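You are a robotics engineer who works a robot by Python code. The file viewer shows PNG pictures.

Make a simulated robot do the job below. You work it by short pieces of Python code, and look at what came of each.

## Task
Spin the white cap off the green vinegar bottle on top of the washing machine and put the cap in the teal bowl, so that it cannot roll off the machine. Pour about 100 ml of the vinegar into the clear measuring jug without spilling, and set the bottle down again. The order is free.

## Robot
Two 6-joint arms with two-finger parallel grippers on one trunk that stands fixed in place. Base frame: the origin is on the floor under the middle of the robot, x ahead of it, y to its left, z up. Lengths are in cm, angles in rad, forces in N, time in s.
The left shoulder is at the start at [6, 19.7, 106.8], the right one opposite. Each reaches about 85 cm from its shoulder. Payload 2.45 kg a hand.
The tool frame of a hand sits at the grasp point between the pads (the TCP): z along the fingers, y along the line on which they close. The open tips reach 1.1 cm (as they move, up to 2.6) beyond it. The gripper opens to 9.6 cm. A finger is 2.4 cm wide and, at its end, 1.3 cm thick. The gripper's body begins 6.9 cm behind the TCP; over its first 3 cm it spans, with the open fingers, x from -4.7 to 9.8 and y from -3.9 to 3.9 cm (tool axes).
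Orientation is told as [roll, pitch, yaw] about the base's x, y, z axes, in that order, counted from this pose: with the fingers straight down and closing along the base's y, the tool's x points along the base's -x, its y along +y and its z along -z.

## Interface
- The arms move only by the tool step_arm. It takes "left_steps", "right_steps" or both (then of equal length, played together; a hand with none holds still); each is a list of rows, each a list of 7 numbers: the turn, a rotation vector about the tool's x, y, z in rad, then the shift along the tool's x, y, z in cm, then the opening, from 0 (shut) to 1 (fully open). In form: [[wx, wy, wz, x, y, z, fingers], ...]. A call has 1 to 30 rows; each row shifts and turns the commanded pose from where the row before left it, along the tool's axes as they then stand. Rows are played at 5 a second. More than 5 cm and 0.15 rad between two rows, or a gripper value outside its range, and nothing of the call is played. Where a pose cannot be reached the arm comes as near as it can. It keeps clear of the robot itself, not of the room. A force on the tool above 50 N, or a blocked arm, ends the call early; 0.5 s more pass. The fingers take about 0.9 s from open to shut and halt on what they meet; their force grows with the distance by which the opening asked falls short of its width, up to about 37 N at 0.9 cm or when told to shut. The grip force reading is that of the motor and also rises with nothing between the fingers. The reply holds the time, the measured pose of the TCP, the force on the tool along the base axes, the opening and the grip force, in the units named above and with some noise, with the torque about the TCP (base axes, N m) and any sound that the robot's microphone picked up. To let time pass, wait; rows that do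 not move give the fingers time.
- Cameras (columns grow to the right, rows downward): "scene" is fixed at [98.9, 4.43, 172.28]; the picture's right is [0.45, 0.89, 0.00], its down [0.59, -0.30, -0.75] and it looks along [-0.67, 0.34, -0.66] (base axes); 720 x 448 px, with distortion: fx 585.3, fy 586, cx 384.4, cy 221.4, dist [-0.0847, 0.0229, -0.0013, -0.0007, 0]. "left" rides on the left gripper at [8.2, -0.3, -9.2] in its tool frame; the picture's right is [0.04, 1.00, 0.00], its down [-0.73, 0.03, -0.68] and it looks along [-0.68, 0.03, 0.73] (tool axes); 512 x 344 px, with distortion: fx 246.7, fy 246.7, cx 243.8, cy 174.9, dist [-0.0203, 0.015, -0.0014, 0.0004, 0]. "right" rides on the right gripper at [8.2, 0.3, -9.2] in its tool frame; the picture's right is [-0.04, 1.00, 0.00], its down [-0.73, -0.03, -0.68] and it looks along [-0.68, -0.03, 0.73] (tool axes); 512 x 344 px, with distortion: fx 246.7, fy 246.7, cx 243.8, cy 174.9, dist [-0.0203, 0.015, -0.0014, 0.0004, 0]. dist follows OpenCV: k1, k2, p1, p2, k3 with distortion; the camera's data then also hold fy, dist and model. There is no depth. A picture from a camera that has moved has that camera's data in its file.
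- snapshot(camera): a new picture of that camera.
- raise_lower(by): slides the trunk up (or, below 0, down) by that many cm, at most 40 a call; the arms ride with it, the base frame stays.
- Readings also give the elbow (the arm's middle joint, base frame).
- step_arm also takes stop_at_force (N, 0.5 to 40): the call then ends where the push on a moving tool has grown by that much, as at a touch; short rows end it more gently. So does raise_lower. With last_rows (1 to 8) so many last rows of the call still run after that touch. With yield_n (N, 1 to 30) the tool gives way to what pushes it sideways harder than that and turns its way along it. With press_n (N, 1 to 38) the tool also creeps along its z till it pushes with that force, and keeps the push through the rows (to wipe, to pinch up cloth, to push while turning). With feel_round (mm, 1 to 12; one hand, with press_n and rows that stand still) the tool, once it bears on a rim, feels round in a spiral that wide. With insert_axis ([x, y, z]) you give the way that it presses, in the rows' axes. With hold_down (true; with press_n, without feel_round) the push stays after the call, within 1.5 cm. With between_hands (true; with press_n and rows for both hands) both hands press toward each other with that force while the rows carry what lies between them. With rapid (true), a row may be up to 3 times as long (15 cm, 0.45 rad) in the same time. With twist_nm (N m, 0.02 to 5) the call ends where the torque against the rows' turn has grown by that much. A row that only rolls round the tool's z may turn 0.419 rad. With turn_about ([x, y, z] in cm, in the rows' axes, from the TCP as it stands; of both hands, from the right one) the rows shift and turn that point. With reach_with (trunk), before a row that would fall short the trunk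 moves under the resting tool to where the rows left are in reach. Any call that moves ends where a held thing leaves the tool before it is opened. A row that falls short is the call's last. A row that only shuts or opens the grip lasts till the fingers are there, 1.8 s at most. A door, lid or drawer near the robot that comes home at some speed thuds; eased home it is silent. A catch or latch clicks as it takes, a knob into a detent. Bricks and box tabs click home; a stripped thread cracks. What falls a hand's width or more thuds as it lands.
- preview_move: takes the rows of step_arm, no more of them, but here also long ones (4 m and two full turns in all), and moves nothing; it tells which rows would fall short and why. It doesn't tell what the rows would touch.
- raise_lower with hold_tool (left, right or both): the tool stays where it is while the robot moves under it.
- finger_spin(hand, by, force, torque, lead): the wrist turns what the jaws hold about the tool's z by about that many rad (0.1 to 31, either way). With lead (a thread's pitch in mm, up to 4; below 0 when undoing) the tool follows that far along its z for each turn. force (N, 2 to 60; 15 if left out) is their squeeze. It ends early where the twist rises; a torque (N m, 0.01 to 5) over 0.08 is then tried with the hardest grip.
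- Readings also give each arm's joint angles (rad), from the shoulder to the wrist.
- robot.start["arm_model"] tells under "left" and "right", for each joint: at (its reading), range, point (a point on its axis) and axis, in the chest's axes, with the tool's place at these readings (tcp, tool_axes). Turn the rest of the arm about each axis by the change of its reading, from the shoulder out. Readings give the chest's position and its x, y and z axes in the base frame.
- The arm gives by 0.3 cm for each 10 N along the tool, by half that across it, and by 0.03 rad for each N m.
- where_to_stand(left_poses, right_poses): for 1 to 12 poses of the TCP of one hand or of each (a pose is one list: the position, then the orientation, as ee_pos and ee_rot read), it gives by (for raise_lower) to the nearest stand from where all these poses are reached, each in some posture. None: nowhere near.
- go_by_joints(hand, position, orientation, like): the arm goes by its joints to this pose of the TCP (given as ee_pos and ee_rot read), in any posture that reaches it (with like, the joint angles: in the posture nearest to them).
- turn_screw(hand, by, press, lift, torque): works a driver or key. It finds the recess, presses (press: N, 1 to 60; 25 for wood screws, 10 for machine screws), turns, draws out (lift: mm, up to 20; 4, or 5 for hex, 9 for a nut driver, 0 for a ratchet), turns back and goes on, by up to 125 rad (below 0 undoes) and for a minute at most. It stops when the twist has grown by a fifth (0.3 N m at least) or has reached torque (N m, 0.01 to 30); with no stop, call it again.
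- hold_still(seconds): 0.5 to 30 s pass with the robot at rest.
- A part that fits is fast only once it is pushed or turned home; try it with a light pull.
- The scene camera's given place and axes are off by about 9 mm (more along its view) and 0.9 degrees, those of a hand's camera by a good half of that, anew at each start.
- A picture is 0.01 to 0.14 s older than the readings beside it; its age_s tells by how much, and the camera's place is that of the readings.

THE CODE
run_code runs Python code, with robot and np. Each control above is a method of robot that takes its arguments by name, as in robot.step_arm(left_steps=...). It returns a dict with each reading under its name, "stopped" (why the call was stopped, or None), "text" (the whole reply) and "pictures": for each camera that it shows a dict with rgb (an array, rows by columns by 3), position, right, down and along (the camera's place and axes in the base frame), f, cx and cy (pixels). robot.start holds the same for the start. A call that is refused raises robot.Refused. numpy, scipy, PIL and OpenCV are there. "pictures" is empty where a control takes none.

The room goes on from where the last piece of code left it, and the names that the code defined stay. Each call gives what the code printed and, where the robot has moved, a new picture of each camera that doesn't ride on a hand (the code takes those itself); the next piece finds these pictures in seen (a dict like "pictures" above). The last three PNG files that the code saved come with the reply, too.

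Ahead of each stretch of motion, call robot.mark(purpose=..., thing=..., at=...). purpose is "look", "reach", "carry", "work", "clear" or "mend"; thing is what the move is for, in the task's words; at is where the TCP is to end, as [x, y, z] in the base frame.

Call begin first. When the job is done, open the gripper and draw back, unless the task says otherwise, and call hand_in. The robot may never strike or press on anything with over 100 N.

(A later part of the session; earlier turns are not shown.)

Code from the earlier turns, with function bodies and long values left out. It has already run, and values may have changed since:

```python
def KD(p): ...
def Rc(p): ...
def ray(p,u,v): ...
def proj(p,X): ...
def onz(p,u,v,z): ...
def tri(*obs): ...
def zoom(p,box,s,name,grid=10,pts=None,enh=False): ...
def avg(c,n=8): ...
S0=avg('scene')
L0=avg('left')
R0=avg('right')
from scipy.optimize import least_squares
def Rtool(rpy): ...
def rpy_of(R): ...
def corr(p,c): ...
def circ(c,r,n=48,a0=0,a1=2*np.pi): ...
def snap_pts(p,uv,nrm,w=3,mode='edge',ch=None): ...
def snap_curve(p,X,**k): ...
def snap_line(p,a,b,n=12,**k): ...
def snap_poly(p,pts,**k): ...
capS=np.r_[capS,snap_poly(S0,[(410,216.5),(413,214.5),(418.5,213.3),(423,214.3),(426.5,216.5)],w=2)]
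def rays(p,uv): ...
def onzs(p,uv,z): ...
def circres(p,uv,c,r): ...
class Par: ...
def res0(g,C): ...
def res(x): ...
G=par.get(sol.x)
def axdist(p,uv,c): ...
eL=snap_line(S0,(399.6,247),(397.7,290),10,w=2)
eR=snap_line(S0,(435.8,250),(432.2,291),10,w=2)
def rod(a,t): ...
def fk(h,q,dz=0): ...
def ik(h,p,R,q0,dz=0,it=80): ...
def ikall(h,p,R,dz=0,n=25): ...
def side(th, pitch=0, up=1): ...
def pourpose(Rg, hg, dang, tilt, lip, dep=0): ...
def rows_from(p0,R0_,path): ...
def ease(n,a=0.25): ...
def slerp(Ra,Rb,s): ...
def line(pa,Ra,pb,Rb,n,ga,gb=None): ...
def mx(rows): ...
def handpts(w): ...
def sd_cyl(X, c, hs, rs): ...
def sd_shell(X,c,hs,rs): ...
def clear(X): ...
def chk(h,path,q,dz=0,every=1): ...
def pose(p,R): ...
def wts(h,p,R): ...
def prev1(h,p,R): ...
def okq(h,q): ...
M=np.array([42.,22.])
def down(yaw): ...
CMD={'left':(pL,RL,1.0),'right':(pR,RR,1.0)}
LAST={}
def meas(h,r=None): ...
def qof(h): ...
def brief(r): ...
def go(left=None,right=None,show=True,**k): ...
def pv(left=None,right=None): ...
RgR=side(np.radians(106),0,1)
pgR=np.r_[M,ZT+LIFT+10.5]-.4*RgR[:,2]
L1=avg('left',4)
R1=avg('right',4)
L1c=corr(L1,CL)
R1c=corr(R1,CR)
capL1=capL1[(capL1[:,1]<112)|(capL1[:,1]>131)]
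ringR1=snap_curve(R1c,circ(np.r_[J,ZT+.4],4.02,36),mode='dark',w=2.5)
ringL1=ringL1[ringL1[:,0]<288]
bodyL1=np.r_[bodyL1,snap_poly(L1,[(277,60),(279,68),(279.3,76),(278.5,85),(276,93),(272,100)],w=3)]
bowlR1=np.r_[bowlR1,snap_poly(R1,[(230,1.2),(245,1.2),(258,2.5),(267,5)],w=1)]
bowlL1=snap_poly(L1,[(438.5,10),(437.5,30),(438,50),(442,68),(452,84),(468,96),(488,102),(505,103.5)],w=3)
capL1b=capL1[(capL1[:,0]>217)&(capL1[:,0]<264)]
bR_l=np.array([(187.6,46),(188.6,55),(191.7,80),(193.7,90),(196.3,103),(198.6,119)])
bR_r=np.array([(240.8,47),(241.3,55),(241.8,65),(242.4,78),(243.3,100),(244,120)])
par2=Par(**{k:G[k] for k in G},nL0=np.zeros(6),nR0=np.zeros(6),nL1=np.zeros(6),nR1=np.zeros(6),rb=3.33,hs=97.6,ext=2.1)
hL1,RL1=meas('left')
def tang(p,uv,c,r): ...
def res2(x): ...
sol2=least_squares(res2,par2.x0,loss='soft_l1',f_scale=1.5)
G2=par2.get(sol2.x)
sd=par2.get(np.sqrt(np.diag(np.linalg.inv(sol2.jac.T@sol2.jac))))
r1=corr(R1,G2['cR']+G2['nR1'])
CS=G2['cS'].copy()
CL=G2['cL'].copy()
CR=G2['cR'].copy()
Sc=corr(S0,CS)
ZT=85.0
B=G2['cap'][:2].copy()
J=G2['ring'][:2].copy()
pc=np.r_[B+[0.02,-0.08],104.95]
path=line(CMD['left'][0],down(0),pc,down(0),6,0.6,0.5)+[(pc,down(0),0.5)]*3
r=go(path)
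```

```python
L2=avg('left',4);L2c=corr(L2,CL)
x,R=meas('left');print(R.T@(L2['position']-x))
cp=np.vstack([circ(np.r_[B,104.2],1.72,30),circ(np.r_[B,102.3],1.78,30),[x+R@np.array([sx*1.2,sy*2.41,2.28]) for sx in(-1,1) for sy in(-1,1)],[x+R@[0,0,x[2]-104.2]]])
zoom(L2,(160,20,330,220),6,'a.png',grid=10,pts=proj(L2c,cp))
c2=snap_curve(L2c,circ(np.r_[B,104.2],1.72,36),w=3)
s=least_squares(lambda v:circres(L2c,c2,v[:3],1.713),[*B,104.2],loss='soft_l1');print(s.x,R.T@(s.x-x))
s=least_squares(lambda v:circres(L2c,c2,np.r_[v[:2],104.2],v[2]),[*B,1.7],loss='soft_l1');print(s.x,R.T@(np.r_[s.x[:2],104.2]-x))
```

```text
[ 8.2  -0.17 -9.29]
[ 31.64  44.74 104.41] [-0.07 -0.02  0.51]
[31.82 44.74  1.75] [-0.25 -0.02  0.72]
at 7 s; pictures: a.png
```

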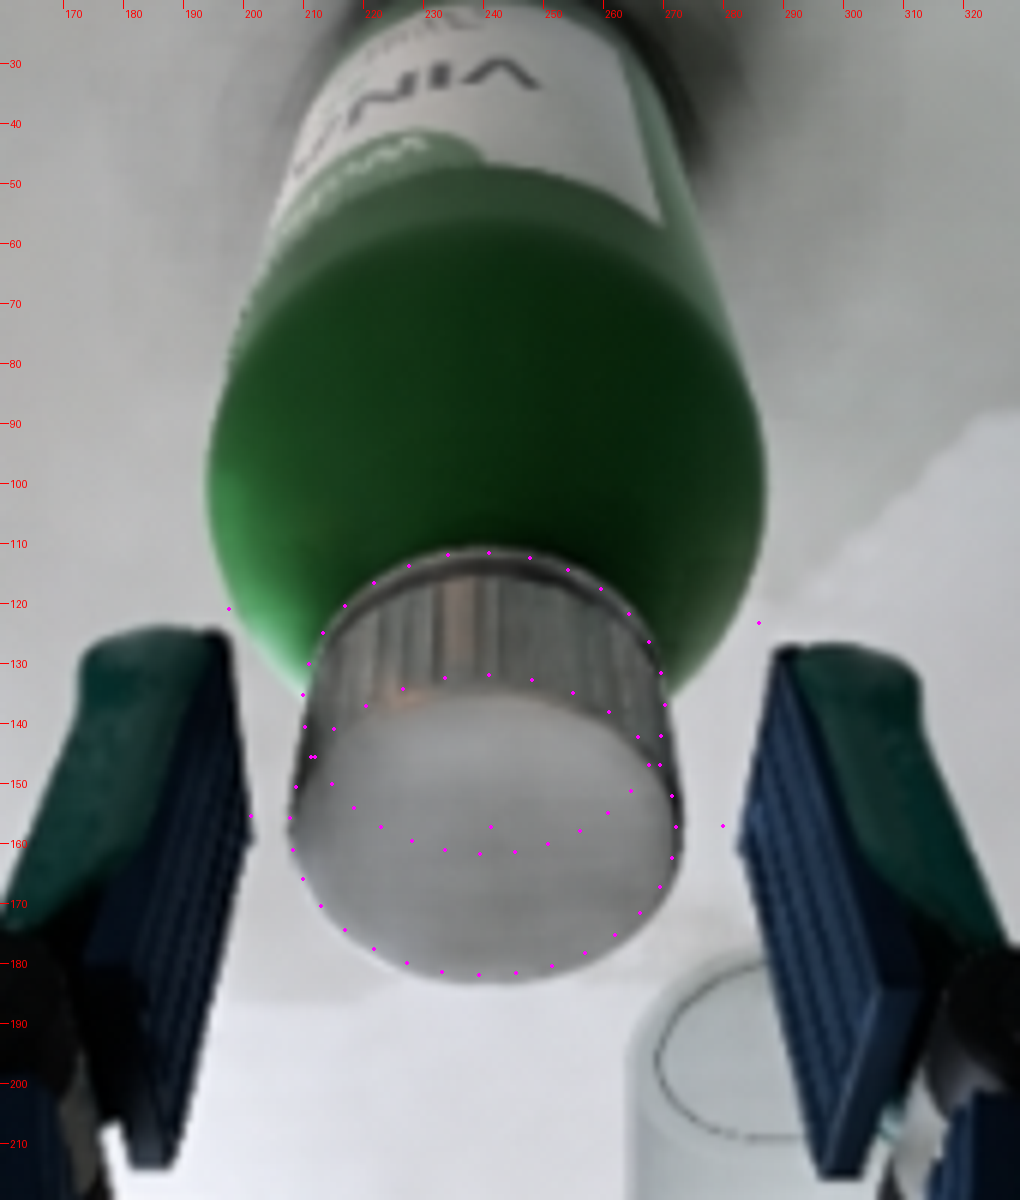

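```python
r=go([(pc,down(0),0.0)])
L3=avg('left',2);zoom(L3,(160,20,330,220),5,'a.png',grid=10)
print(r['text'])
```

```text
t 7.8 stopped None
left [ 31.57  44.72 104.94] err [-0.15  0.1  -0.01] [1. 3. 2.] F [0.4, 0.2, 0.0] T [0.02, 0.05, 0.01] w 3.55 36.9 q [0.572, -0.04, 0.0, 1.934, -0.337, 1.079, -0.435]
right [42.11 21.67 98.95] err [-0.    0.05  0.1 ] [-2. -2.  3.] F [0.2, 0.4, 1.1] T [0.04, -0.01, 0.02] w 9.6 0.1 q [-0.368, 1.121, 0.0, 1.656, 1.511, 1.232, 0.485]
{"left joints allow a turn about the tool's z of": [2.443, -3.316], 'trunk travel left (down, up)': [-54.3, 4.7]}
time_s: 7.8
left_ee_pos: [31.57, 44.72, 104.94]
left_ee_rot: [0.001, 0.003, 0.002]
left_wrist_force: [0.4, 0.2, 0.0]
left_mean force: [0.19, -0.17, -0.03]
left_ft_torque: [0.02, 0.05, 0.01]
left_grip_width: 3.55
left_grip_force: 36.9
left_joint angles: [0.572, -0.04, 0.0, 1.934, -0.337, 1.079, -0.435]
left_elbow: [7.78, 32.36, 138.04]
right_ee_pos: [42.11, 21.67, 98.95]
right_ee_rot: [0.458, 1.568, -0.831]
right_wrist_force: [0.2, 0.4, 1.1]
right_mean force: [-0.07, -0.12, 0.08]
right_ft_torque: [0.04, -0.01, 0.02]
right_grip_width: 9.6
right_grip_force: 0.1
right_joint angles: [-0.368, 1.121, 0.0, 1.656, 1.511, 1.232, 0.485]
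right_elbow: [35.8, -12.89, 121.51]
left joints allow a turn about the tool's z of: [2.443, -3.316]
trunk travel left (down, up): [-54.3, 4.7]
chest position: [0.14, 0.15, 106.7]
chest axes: [[1.0, -0.0001, -0.0006], [0.0001, 1.0, -0.0001], [0.0006, 0.0001, 1.0]]
at 8 s; pictures: scene, a.png
```

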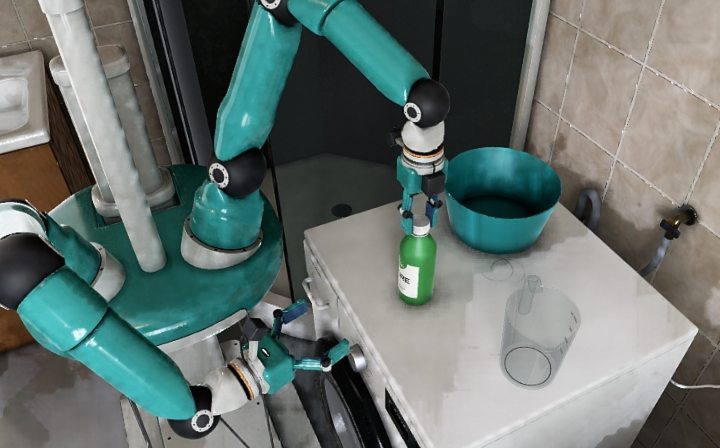

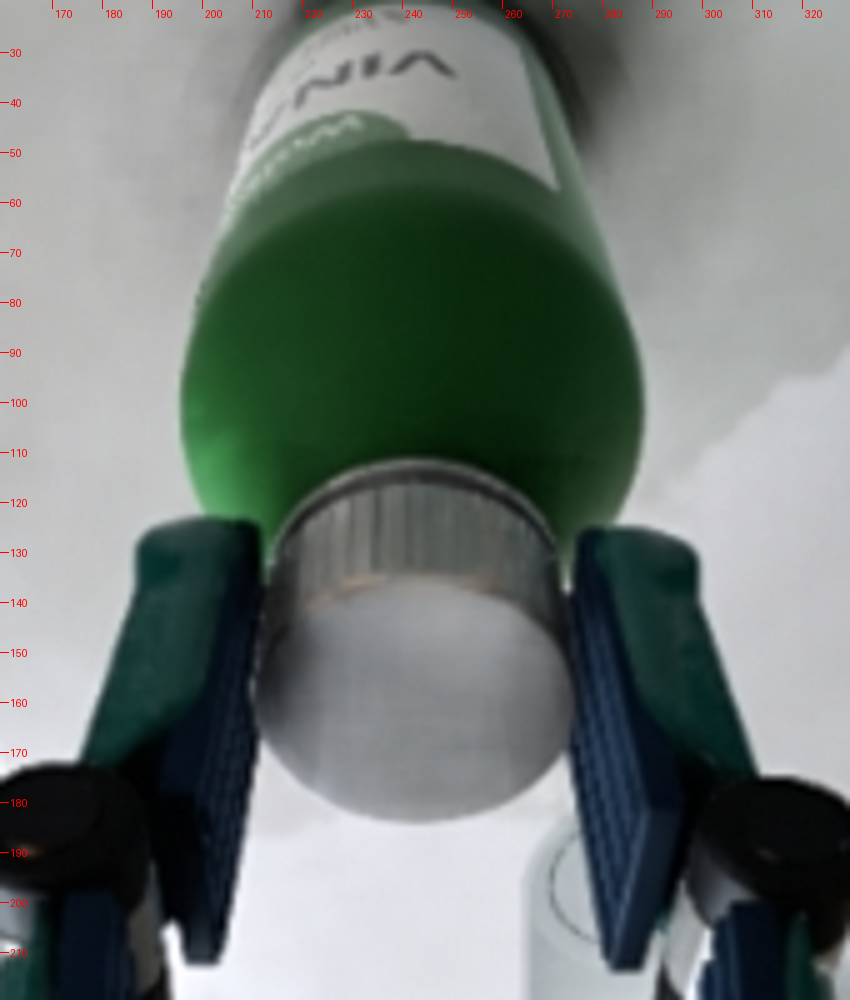

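```python
from scipy.interpolate import BSpline
def bspl(ctrl,n,a=.25,k=3):
    ctrl=np.array(ctrl,float);m=len(ctrl);k=min(k,m-1)
    t=np.r_[np.zeros(k),np.linspace(0,1,m-k+1),np.ones(k)];sp=BSpline(t,ctrl,k)
    u=np.linspace(0,1,600);X=sp(u);s=np.r_[0,np.cumsum(np.linalg.norm(np.diff(X[:,:3],axis=0),axis=1))];s/=s[-1]
    e=ease(n,a);return sp(np.interp(e,s,u)),e
def sstep(s,a,b): t=np.clip((s-a)/(b-a),0,1);return t*t*(3-2*t)
zc=104.95+3.6;ap=RgR[:,2][:2]
pM=np.r_[M+[.1,-.05],zc]
X,e=bspl([pc,pc+[0,0,2.2],pc+[.3,-.6,3.7],np.r_[pc[:2]+[3,-6],zc],np.r_[pM[:2]+11*ap,zc],np.r_[pM[:2]+6*ap,zc],pM],20,.3)
path=[(x,down(-45*sstep(s,.1,.9)),0) for x,s in zip(X,e)]+[(pM,down(-45),0)]*5
chk('left',path,qof('left'),every=3);pv(path)
robot.mark(purpose='carry',thing='vinegar bottle',at=list(map(float,pM)))
r=go(path);print(r['left_mean force'])
L4=avg('left',3);R4=avg('right',3)
zoom(R4,(0,0,512,344),2,'a.png',grid=20);zoom(L4,(0,0,512,344),2,'b.png',grid=20)
```

```text
0 [ 31.7  44.6 105.1] [ 0.57 -0.04  1.94 -0.34  1.07 -0.43] 0.0 {'mach': 17.5, 'bot': 0.1, 'jug': 17.9, 'bowl': 15.0}
3 [ 31.9  44.2 107.5] [ 0.53 -0.06  1.89 -0.33  1.15 -0.42] 0.0 {'mach': 19.9, 'bot': 0.6, 'jug': 18.7, 'bowl': 16.4}
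6 [ 34.2  39.8 108.6] [ 0.36 -0.06  1.9  -0.35  1.19 -0.35] 0.0 {'mach': 21.0, 'bot': 2.6, 'jug': 19.1, 'bowl': 21.2}
9 [ 37.3  34.8 108.6] [ 0.19  0.    1.9  -0.37  1.2  -0.45] 0.0 {'mach': 21.0, 'bot': 8.0, 'jug': 20.1, 'bowl': 25.0}
12 [ 39.8  29.5 108.6] [ 0.03  0.07  1.88 -0.38  1.2  -0.56] 0.0 {'mach': 21.0, 'bot': 12.0, 'jug': 22.9, 'bowl': 28.5}
15 [ 41.4  24.5 108.6] [-0.11  0.14  1.86 -0.37  1.2  -0.53] 0.0 {'mach': 21.6, 'bot': 14.7, 'jug': 26.3, 'bowl': 32.6}
18 [ 42.1  22.1 108.6] [-0.17  0.17  1.85 -0.37  1.21 -0.47] 0.0 {'mach': 22.2, 'bot': 16.4, 'jug': 27.7, 'bowl': 34.6}
21 [ 42.1  22.  108.6] [-0.17  0.18  1.85 -0.37  1.21 -0.47] 0.0 {'mach': 22.3, 'bot': 16.5, 'jug': 27.8, 'bowl': 34.8}
24 [ 42.1  22.  108.6] [-0.17  0.18  1.85 -0.37  1.21 -0.47] 0.0 {'mach': 22.3, 'bot': 16.5, 'jug': 27.8, 'bowl': 34.8}
[(np.float64(0.104), np.float64(1.97))] every row is in reach
t 10.5 stopped stopped in row 12 (left hand): the held thing left the tool; the commanded pose is now the measured one
left [ 36.96  35.12 108.31] err [-5.14 13.17 -0.24] [  6.  -2. 393.] F [0.0, 0.8, 1.3] T [-0.01, 0.0, -0.02] w 0.02 30.0 q [0.194, -0.002, 0.0, 1.902, -0.377, 1.194, -0.456]
right [41.95 21.66 99.02] err [-0.16  0.04  0.17] [-2. -2.  3.] F [0.5, 1.0, -0.6] T [-0.01, 0.0, -0.04] w 9.6 0.0 q [-0.368, 1.121, 0.0, 1.656, 1.511, 1.232, 0.485]
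{"left joints allow a turn about the tool's z of": [2.443, -3.316], 'trunk travel left (down, up)': [-54.3, 4.7], 'stopped in row 12 (left hand)': 'the held thing left the tool; the commanded pose is now the measured one'}
Traceback (most recent call last):
  File "code26", line 15, in <module>
    r=go(path);print(r['left_mean force'])
                     ~^^^^^^^^^^^^^^^^^^^
KeyError: 'left_mean force'
at 11 s; pictures: scene
```

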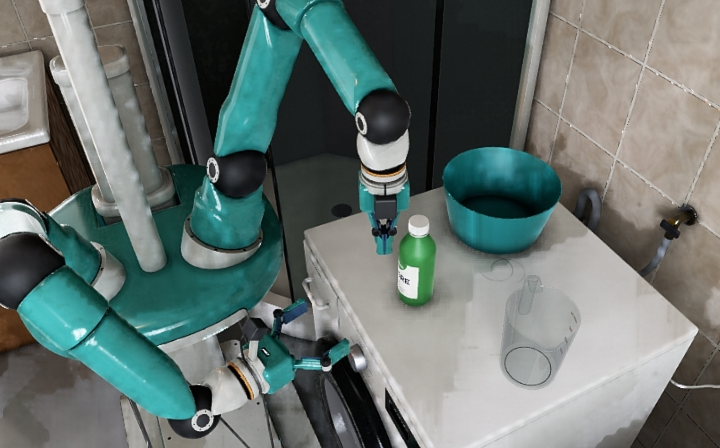

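```python
r=LAST['r'];print(r['text'])
CMD['left']=(*meas('left'),0.0)
L4=avg('left',3);R4=avg('right',4);S4=avg('scene',4)
a=np.hstack([S0['rgb'][200:320,380:460],S4['rgb'][200:320,380:460]]);zoom(a,(0,0,160,120),8,'a.png',grid=0)
a=np.hstack([R1['rgb'][0:160,160:280],R4['rgb'][0:160,160:280]]);zoom(a,(0,0,240,160),6,'b.png',grid=0)
zoom(L4,(0,0,512,344),2,'c.png',grid=20)
```

```text
time_s: 10.5
left_ee_pos: [36.96, 35.12, 108.31]
left_ee_rot: [0.006, 0.002, -0.392]
left_wrist_force: [0.0, 0.8, 1.3]
left_ft_torque: [-0.01, 0.0, -0.02]
left_grip_width: 0.02
left_grip_force: 30.0
left_joint angles: [0.194, -0.002, 0.0, 1.902, -0.377, 1.194, -0.456]
left_elbow: [9.3, 31.74, 137.88]
right_ee_pos: [41.95, 21.66, 99.02]
right_ee_rot: [0.678, 1.568, -0.611]
right_wrist_force: [0.5, 1.0, -0.6]
right_ft_torque: [-0.01, 0.0, -0.04]
right_grip_width: 9.6
right_grip_force: 0.0
right_joint angles: [-0.368, 1.121, 0.0, 1.656, 1.511, 1.232, 0.485]
right_elbow: [35.8, -12.89, 121.51]
left joints allow a turn about the tool's z of: [2.443, -3.316]
trunk travel left (down, up): [-54.3, 4.7]
chest position: [-0.05, 0.09, 106.76]
chest axes: [[1.0, 0.0, 0.0005], [0.0, 1.0, -0.0007], [-0.0005, 0.0007, 1.0]]
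stopped in row 12 (left hand): the held thing left the tool; the commanded pose is now the measured one
at 11 s; pictures: a.png, b.png, c.png
```

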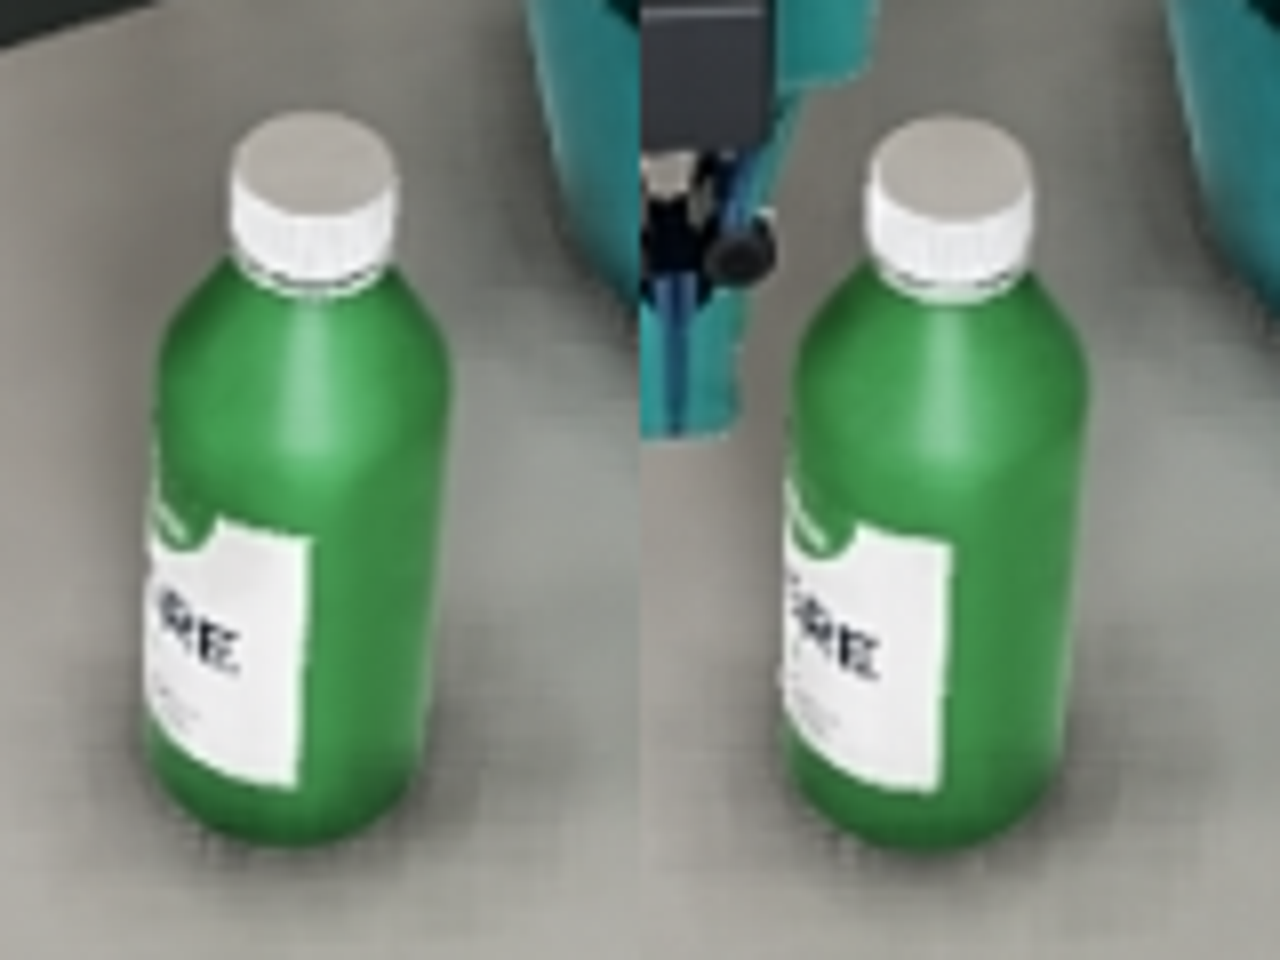

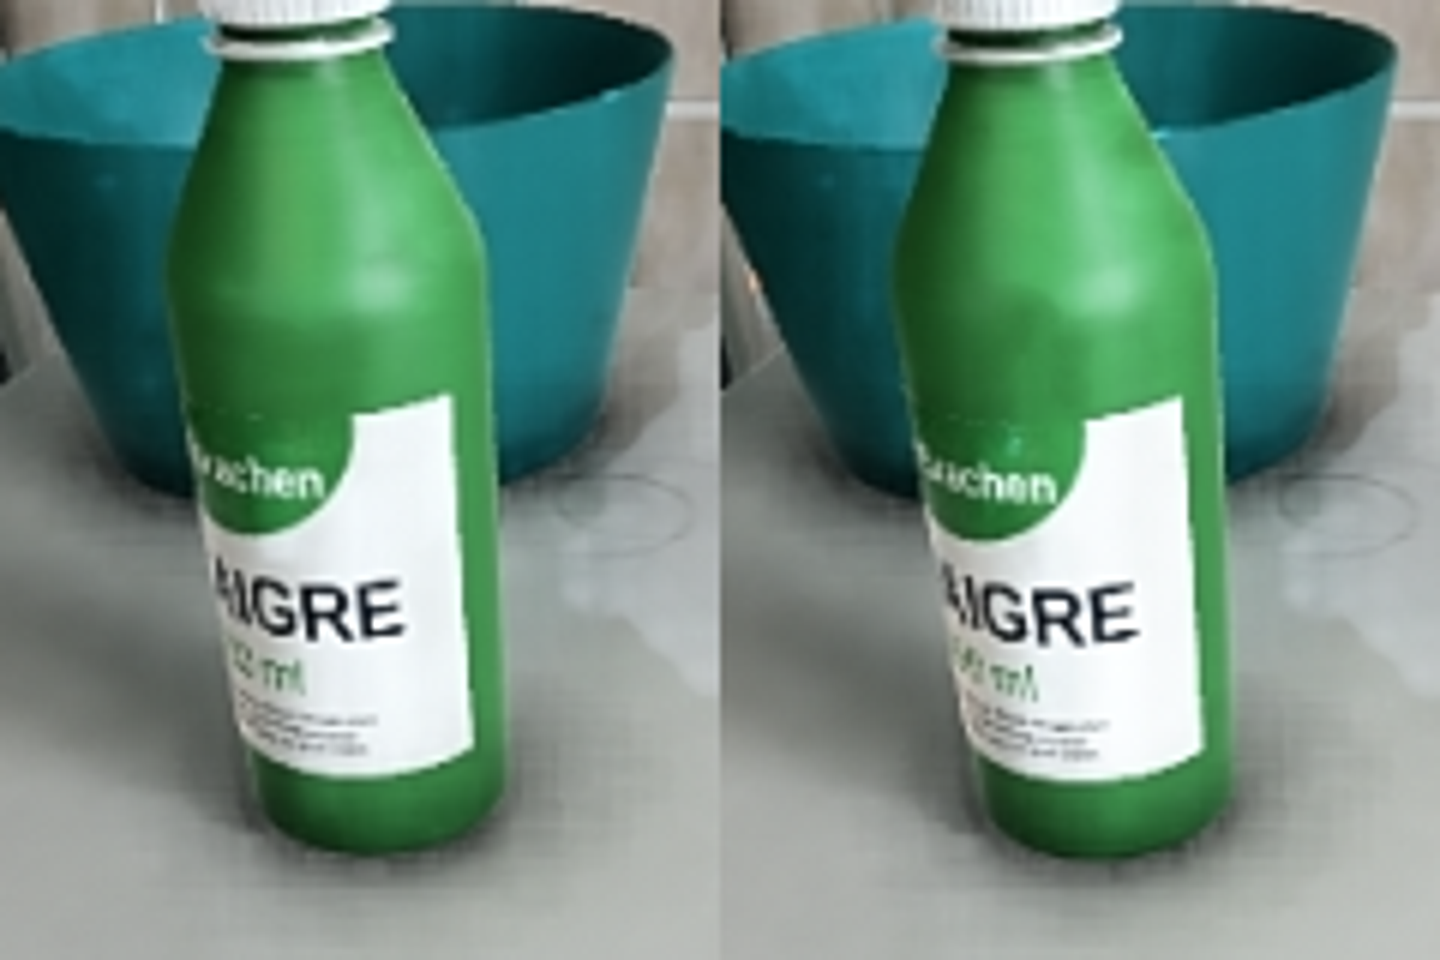

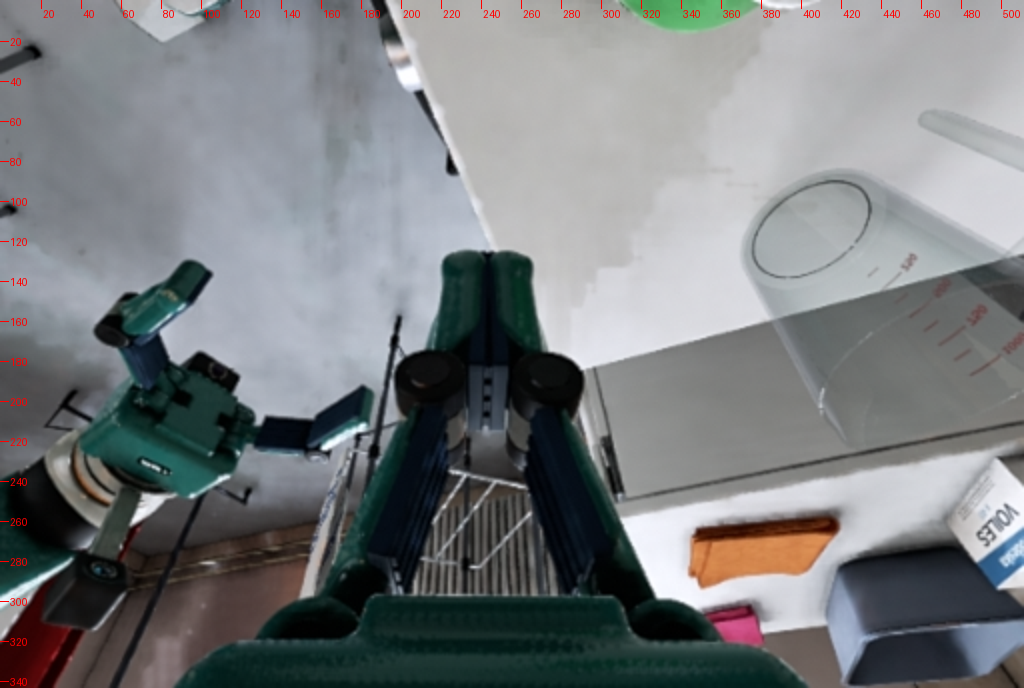

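```python
def cam(h,p,r=None):
    # camera from the nominal mount and the measured hand pose, with the fitted correction
    return corr(p,CL if h=='left' else CR)
capS4=snap_poly(S4,np.array([(409,222),(411,224.5),(414.5,226),(418.5,226.5),(422.5,226),(426,224.3),(428,222)])+[-.6,.6],w=2)
capS4=np.r_[capS4,snap_poly(S4,np.array([(410,216.5),(413,214.5),(418.5,213.3),(423,214.3),(426.5,216.5)])+[-.6,.6],w=2)]
a=least_squares(lambda v:circres(Sc,capS,np.r_[v[:2],104.2],v[2]),[*B,1.7]).x
b=least_squares(lambda v:circres(Sc,capS4,np.r_[v[:2],104.2],v[2]),[*B,1.7]).x
print(a,b); B0=B.copy(); B=B+(b-a)[:2]; print(B)
YW=-22.5
ph=np.r_[B+[.12,-.12],107.6]
p0,R0_,_=CMD['left']
path=[(p0+(ph-p0)*s,slerp(R0_,down(YW),s),min(.55,1.0*s+.15)) for s in ease(8,.35)]
robot.mark(purpose='mend',thing='white cap of the vinegar bottle',at=list(map(float,np.r_[B,104.9])))
r=go(path)
L5=avg('left',4);L5c=corr(L5,CL);x,R=meas('left');print(R.T@(L5['position']-x))
c2=snap_curve(L5c,circ(np.r_[B,104.2],1.72,36),w=4)
s=least_squares(lambda v:circres(L5c,c2,np.r_[v[:2],104.2],v[2]),[*B,1.7],loss='soft_l1');print(s.x,R.T@(np.r_[s.x[:2],104.2]-x))
zoom(L5,(160,20,330,220),5,'a.png',grid=10,pts=c2)
```

```text
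[31.71 44.68  1.75] [31.83 44.54  1.76]
[31.82 44.56]
t 12.6 stopped None
left [ 32.05  44.39 107.57] err [ 0.11 -0.05 -0.03] [ 1. -2.  1.] F [0.9, 0.7, -0.5] T [0.02, 0.01, 0.01] w 5.3 0.1 q [0.532, -0.056, 0.0, 1.874, -0.328, 1.161, -0.817]
right [42.16 21.7  99.11] err [0.05 0.08 0.26] [-2. -2.  1.] F [0.9, -0.2, -0.5] T [0.02, -0.02, -0.01] w 9.6 0.1 q [-0.368, 1.122, 0.0, 1.656, 1.511, 1.232, 0.485]
{"left joints allow a turn about the tool's z of": [2.094, -3.84], 'trunk travel left (down, up)': [-54.3, 4.7]}
[ 8.18 -0.24 -9.1 ]
[31.81 44.52  1.72] [0.27 0.02 3.37]
at 13 s; pictures: scene, a.png
```

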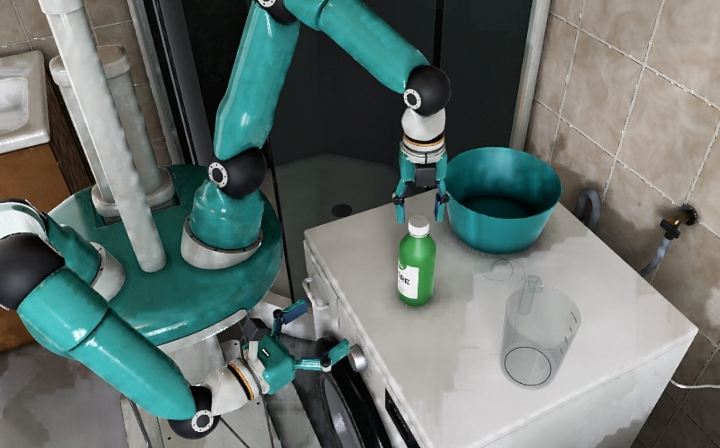

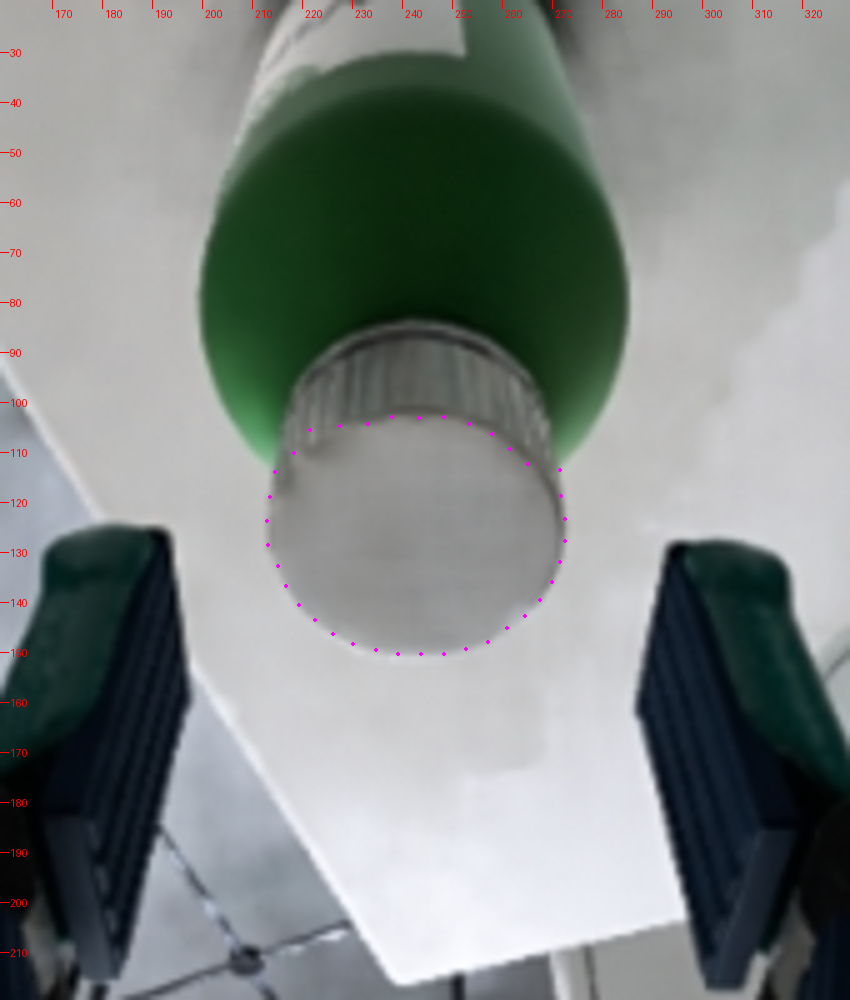

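```python
B=np.array([31.81,44.54])
pc=np.r_[B+[-.06,0.0],104.87];Rc0=down(YW)
r=go(line(CMD['left'][0],Rc0,pc,Rc0,5,.55,.5)+[(pc,Rc0,0.0)]);print(r.get('left_mean force'))
L6=avg('left',3)
r=go(line(pc,Rc0,pc+[0,0,1.0],Rc0,4,0.)+[(pc+[0,0,1.0],Rc0,0.)]*6);print(r.get('left_mean force'))
L7=avg('left',3);R7=avg('right',3)
a=np.hstack([L6['rgb'][20:220,170:320],L7['rgb'][20:220,170:320]]);zoom(a,(0,0,300,200),5,'a.png',grid=10)
a=np.hstack([R4['rgb'][0:160,160:280],R7['rgb'][0:160,160:280]]);zoom(a,(0,0,240,160),5,'b.png',grid=0)
```

```text
t 15.2 stopped None
left [ 31.85  44.54 104.9 ] err [0.1  0.   0.03] [-1.  5. -4.] F [-0.4, 0.3, -0.4] T [0.02, 0.04, -0.03] w 3.54 35.7 q [0.562, -0.033, 0.0, 1.93, -0.34, 1.077, -0.822]
right [42.16 21.7  99.11] err [0.05 0.08 0.26] [-2. -2.  2.] F [0.5, 0.6, -0.4] T [-0.01, 0.01, -0.01] w 9.6 0.1 q [-0.368, 1.122, 0.0, 1.656, 1.511, 1.232, 0.485]
{"left joints allow a turn about the tool's z of": [2.094, -3.84], 'trunk travel left (down, up)': [-54.3, 4.7]}
None
t 17.3 stopped None
left [ 31.86  44.51 105.9 ] err [ 0.11 -0.03  0.03] [-2.  4. -4.] F [-0.4, 0.2, -4.2] T [0.02, 0.03, 0.02] w 3.54 36.2 q [0.548, -0.042, 0.0, 1.909, -0.335, 1.114, -0.819]
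right [42.17 21.71 99.1 ] err [0.06 0.09 0.25] [-1. -1. -1.] F [-0.3, -0.4, 0.2] T [0.04, -0.01, 0.01] w 9.6 0.1 q [-0.368, 1.122, 0.0, 1.656, 1.511, 1.232, 0.485]
{"left joints allow a turn about the tool's z of": [2.094, -3.84], 'trunk travel left (down, up)': [-54.3, 4.7]}
[-0.05, 0.15, -3.26]
at 17 s; pictures: scene, a.png, b.png
```

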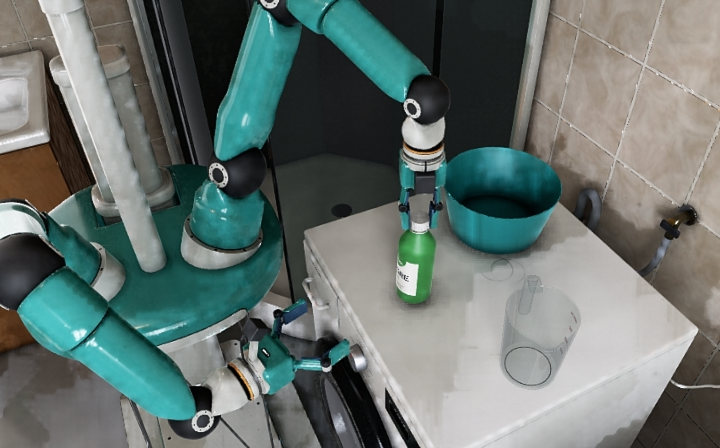

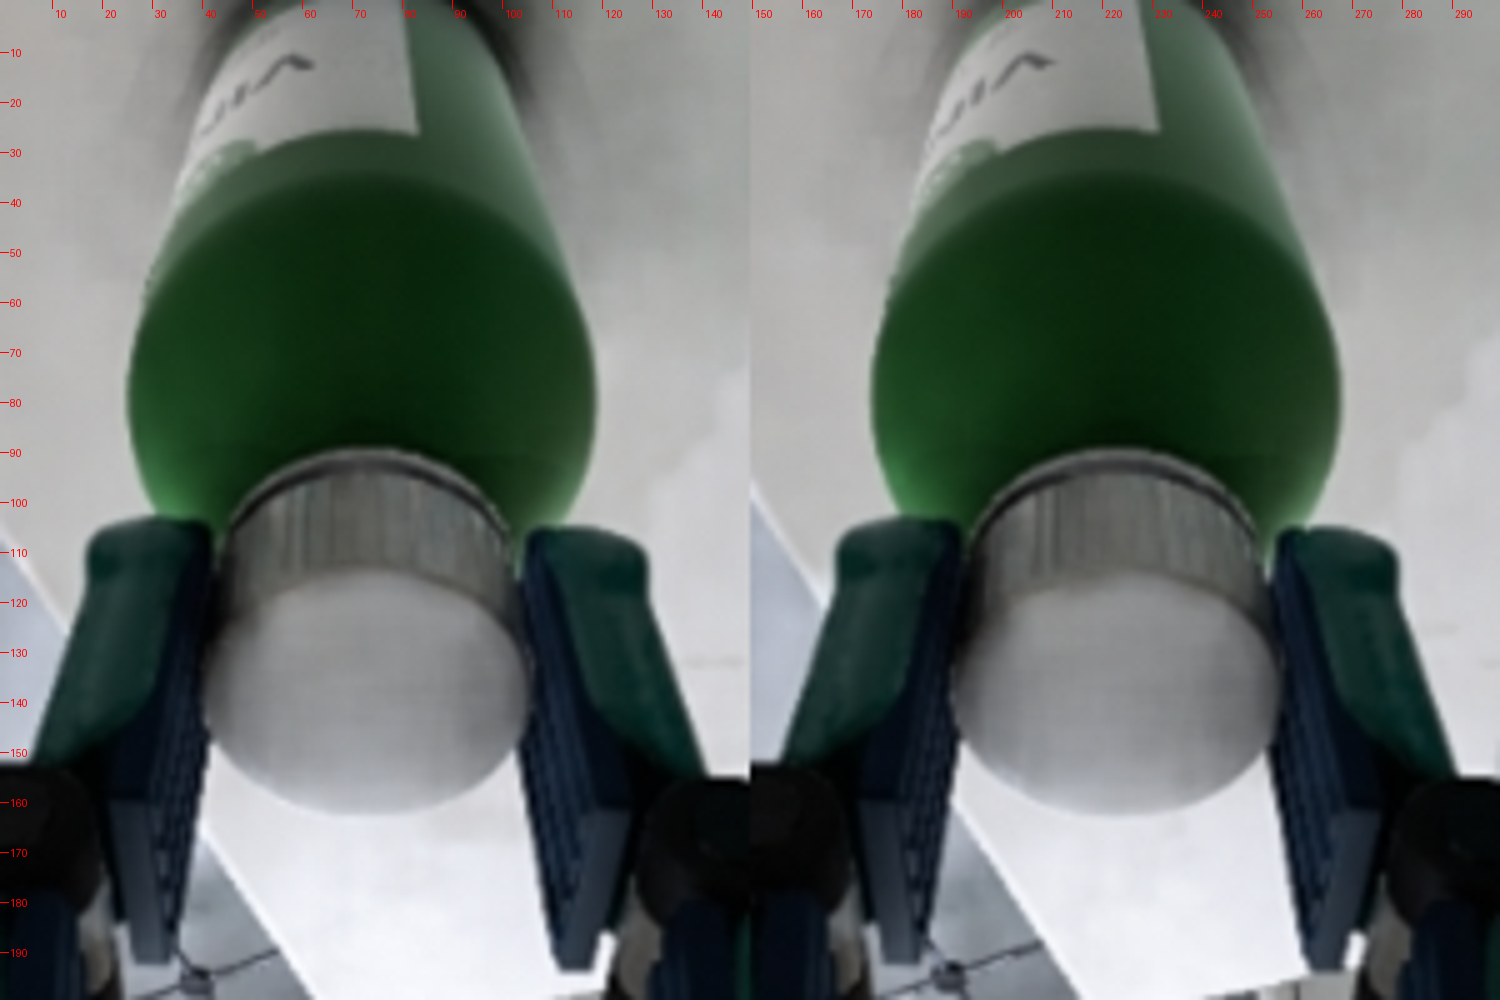

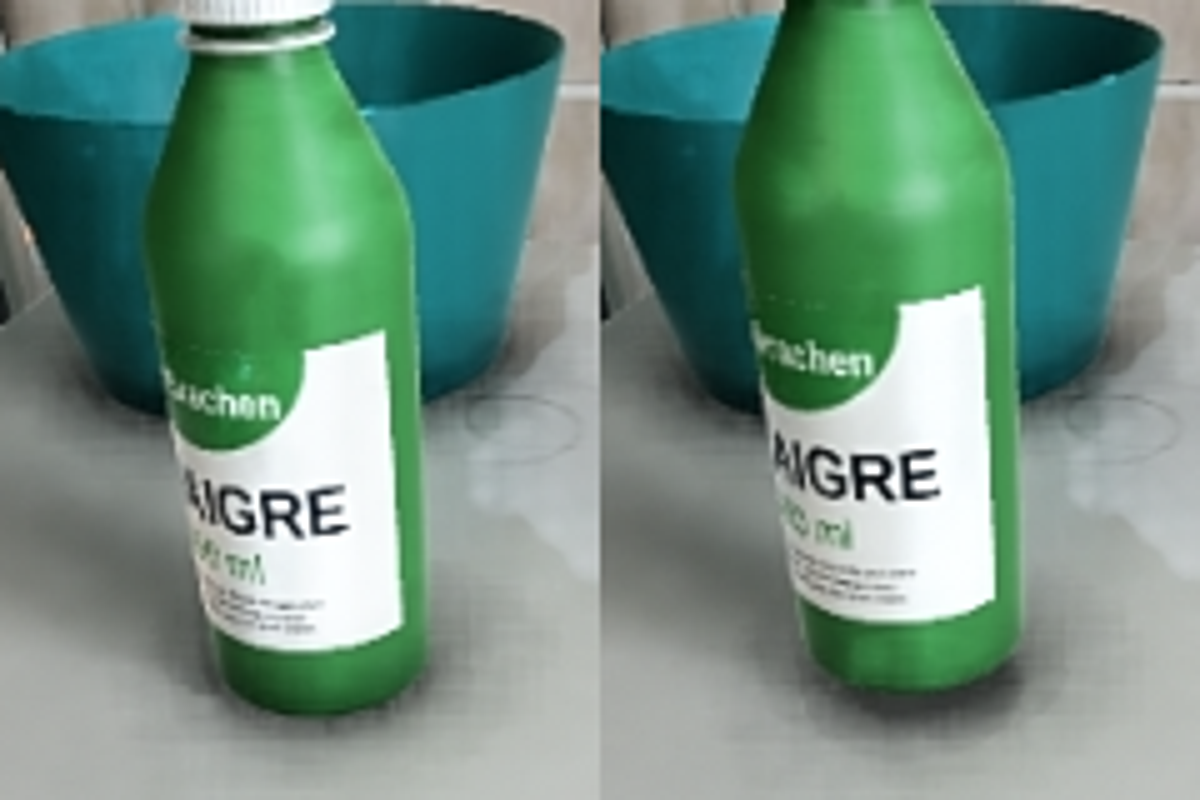

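```python
zc=104.87+3.6
pM=np.r_[M+[0.0,0.05],zc];p1=CMD['left'][0]
X,e=bspl([p1,p1+[.1,-.2,1.2],np.r_[p1[:2]+[3,-6],zc-.6],np.r_[pM[:2]+11*ap,zc],np.r_[pM[:2]+6*ap,zc],pM],22,.35)
YW2=YW-45
path=[(x,down(YW-45*sstep(s,.1,.9)),0) for x,s in zip(X,e)]+[(pM,down(YW2),0)]*2
pv(path)
robot.mark(purpose='carry',thing='vinegar bottle',at=list(map(float,pM)))
r=go(path);print(r.get('left_mean force'))
L8=avg('left',3);R8=avg('right',3)
cp=np.vstack([circ(np.r_[M,88.6+h],3.35,40) for h in(.8,6,10.5,12.9)])
zoom(R8,(0,0,512,344),2,'a.png',grid=20,pts=proj(corr(R8,CR),cp));zoom(L8,(0,0,512,344),2,'b.png',grid=20)
```

```text
[(np.float64(0.102), np.float64(1.78))] every row is in reach
t 22.5 stopped None
left [ 42.    22.08 108.59] err [0.   0.03 0.12] [ 3. -2. -3.] F [-0.8, 0.9, -3.8] T [0.03, 0.01, -0.01] w 3.54 35.4 q [-0.169, 0.171, 0.0, 1.845, -0.374, 1.211, -0.866]
right [42.18 21.7  99.1 ] err [0.07 0.08 0.25] [-1. -0. -0.] F [-0.3, -0.7, -0.3] T [0.0, -0.02, 0.01] w 9.6 0.2 q [-0.368, 1.122, 0.0, 1.656, 1.511, 1.232, 0.485]
{"left joints allow a turn about the tool's z of": [2.094, -3.84], 'trunk travel left (down, up)': [-54.3, 4.7]}
[-0.28, 0.16, -3.51]
at 23 s; pictures: scene, a.png, b.png
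```

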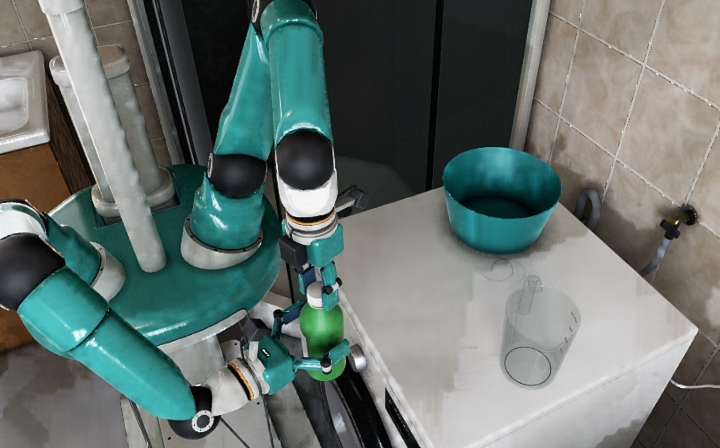

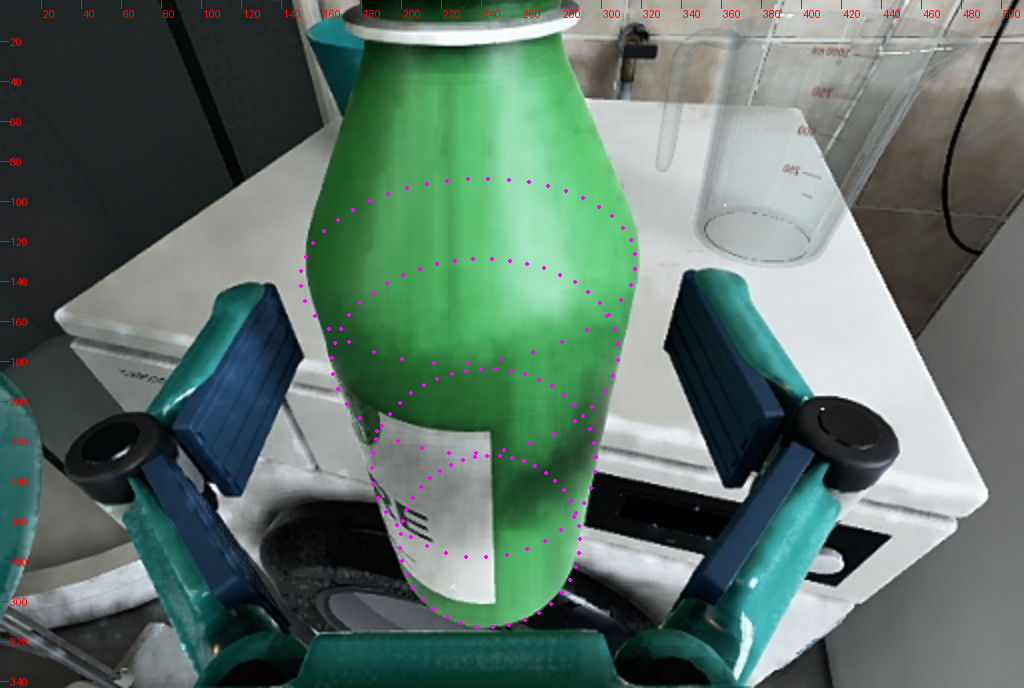

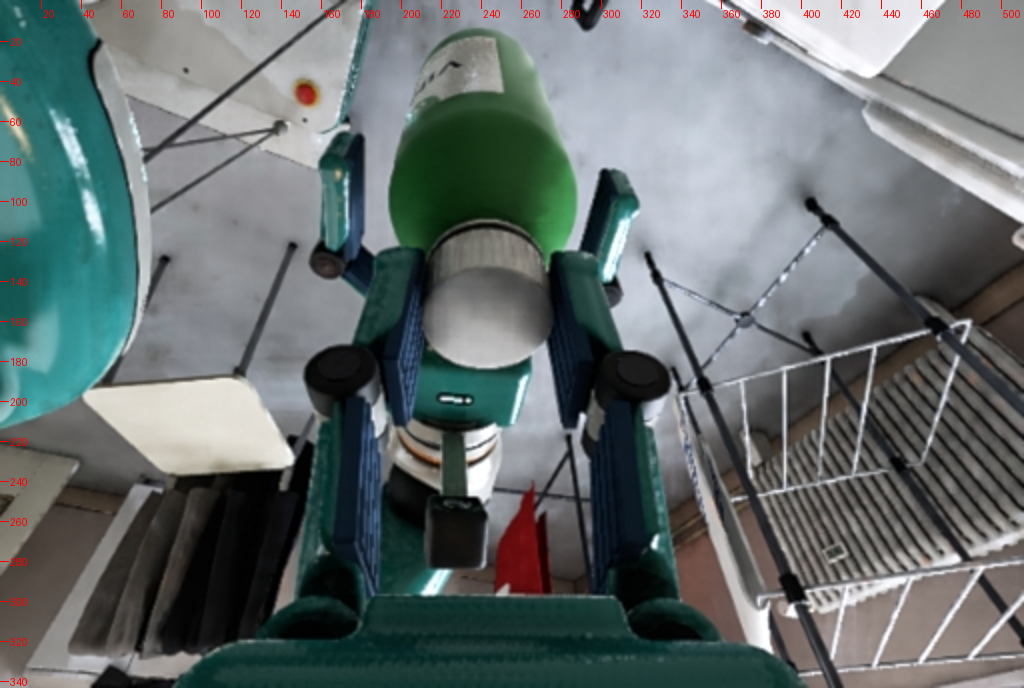

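```python
pgR2=pgR-0.1*RgR[:,1]
robot.mark(purpose='reach',thing='vinegar bottle',at=list(map(float,pgR2)))
r=go(right=[(pgR2,RgR,.8),(pgR2,RgR,0.0),(pgR2,RgR,0.0),(pgR2,RgR,0.0),(pgR2,RgR,0.0)]);print(r.get('left_mean force'),r.get('right_mean force'))
L9=avg('left',2);R9=avg('right',3)
zoom(R9,(0,0,512,344),2,'a.png',grid=20);zoom(L9,(0,0,512,344),2,'b.png',grid=20)
```

```text
t 24.2 stopped None
left [ 42.02  22.09 108.64] err [0.02 0.04 0.17] [ 2.  4. -4.] F [-2.2, 0.9, -3.2] T [0.04, 0.12, 0.04] w 3.54 36.2 q [-0.169, 0.175, 0.0, 1.84, -0.37, 1.216, -0.866]
right [41.95 21.66 98.84] err [-0.06  0.07 -0.01] [-1.  7. -3.] F [2.2, -0.1, -0.4] T [0.01, 0.06, -0.02] w 6.7 36.1 q [-0.367, 1.121, 0.0, 1.665, 1.52, 1.23, 0.482]
{"right joints allow a turn about the tool's z of": [2.443, -3.491], 'trunk travel left (down, up)': [-54.3, 4.7]}
[-1.77, 0.66, -3.21] [2.19, -0.7, -0.06]
at 24 s; pictures: scene, a.png, b.png
```

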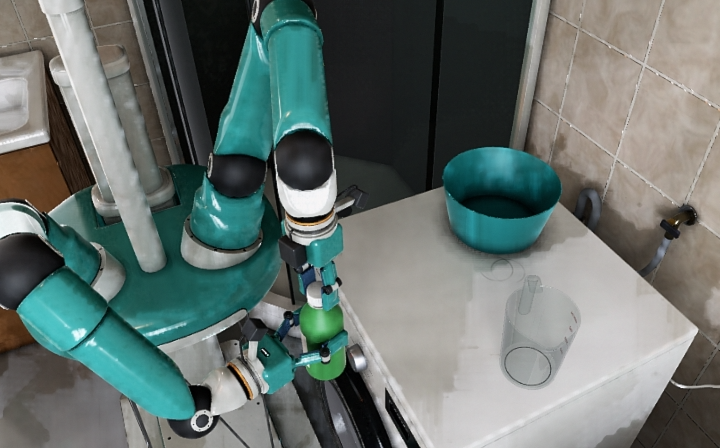

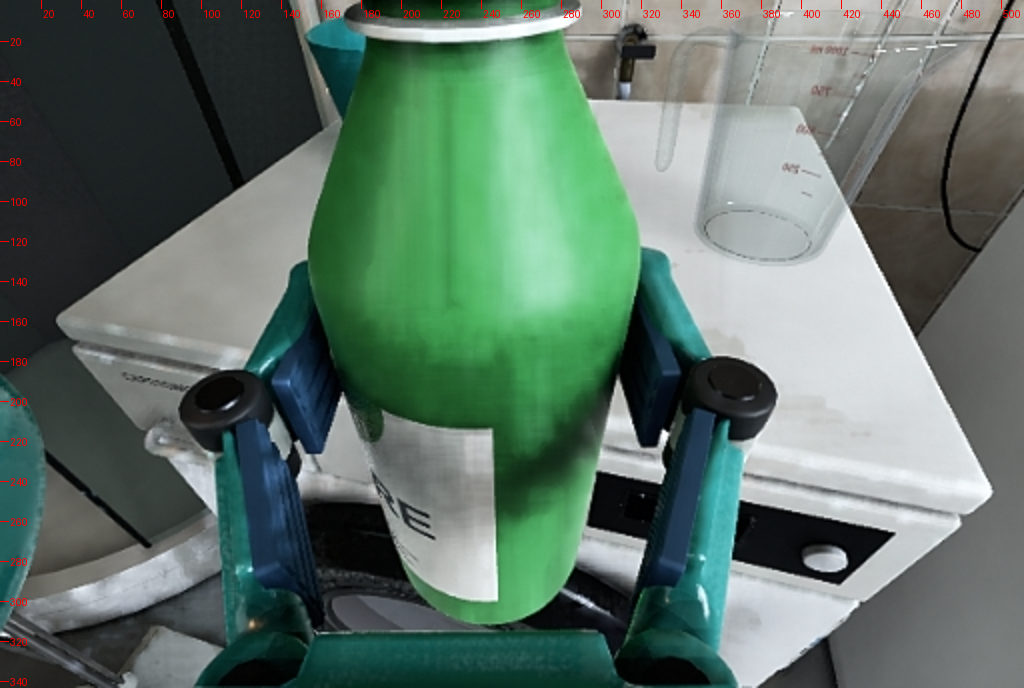

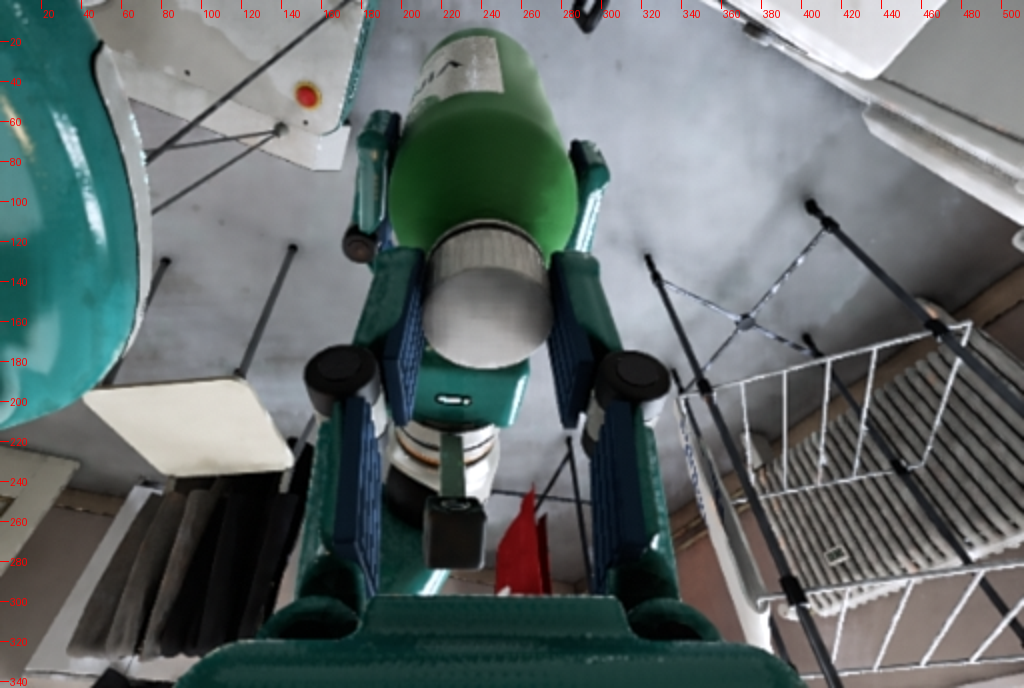

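```python
robot.mark(purpose='work',thing='white cap of the vinegar bottle',at=[42.0,22.05,109.3])
r=robot.finger_spin(hand='left',by=-14,force=25,torque=1.5,lead=-3.0);LAST['r']=r
print(r['text'])
L10=avg('left',2);R10=avg('right',3)
zoom(R10,(0,0,512,344),2,'a.png',grid=20);zoom(L10,(0,0,512,344),2,'b.png',grid=20)
```

```text
time_s: 46.3
left_ee_pos: [41.99, 21.97, 109.4]
left_ee_rot: [0.007, -0.012, 2.307]
left_wrist_force: [-0.1, -1.3, -0.6]
left_ft_torque: [-0.05, 0.02, 0.0]
left_grip_width: 3.54
left_grip_force: 37.3
left_joint angles: [-0.178, 0.169, 0.0, 1.819, -0.365, 1.251, 2.62]
left_elbow: [14.92, 29.2, 137.85]
right_ee_pos: [41.92, 21.62, 98.91]
right_ee_rot: [2.059, 1.566, 0.772]
right_wrist_force: [0.4, 0.7, -0.1]
right_ft_torque: [-0.07, -0.02, -0.03]
right_grip_width: 6.7
right_grip_force: 35.5
right_joint angles: [-0.367, 1.124, 0.0, 1.66, 1.511, 1.236, 0.473]
right_elbow: [35.37, -12.82, 121.28]
trunk travel left (down, up): [-54.3, 4.7]
chest position: [0.1, 0.05, 106.76]
chest axes: [[1.0, 0.0, -0.0009], [0.0, 1.0, -0.0001], [0.0009, 0.0001, 1.0]]
fingers rolled: -6.632
strokes: 3
stopped: it has come off its thread and is still held
at 46 s; pictures: scene, a.png, b.png
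```

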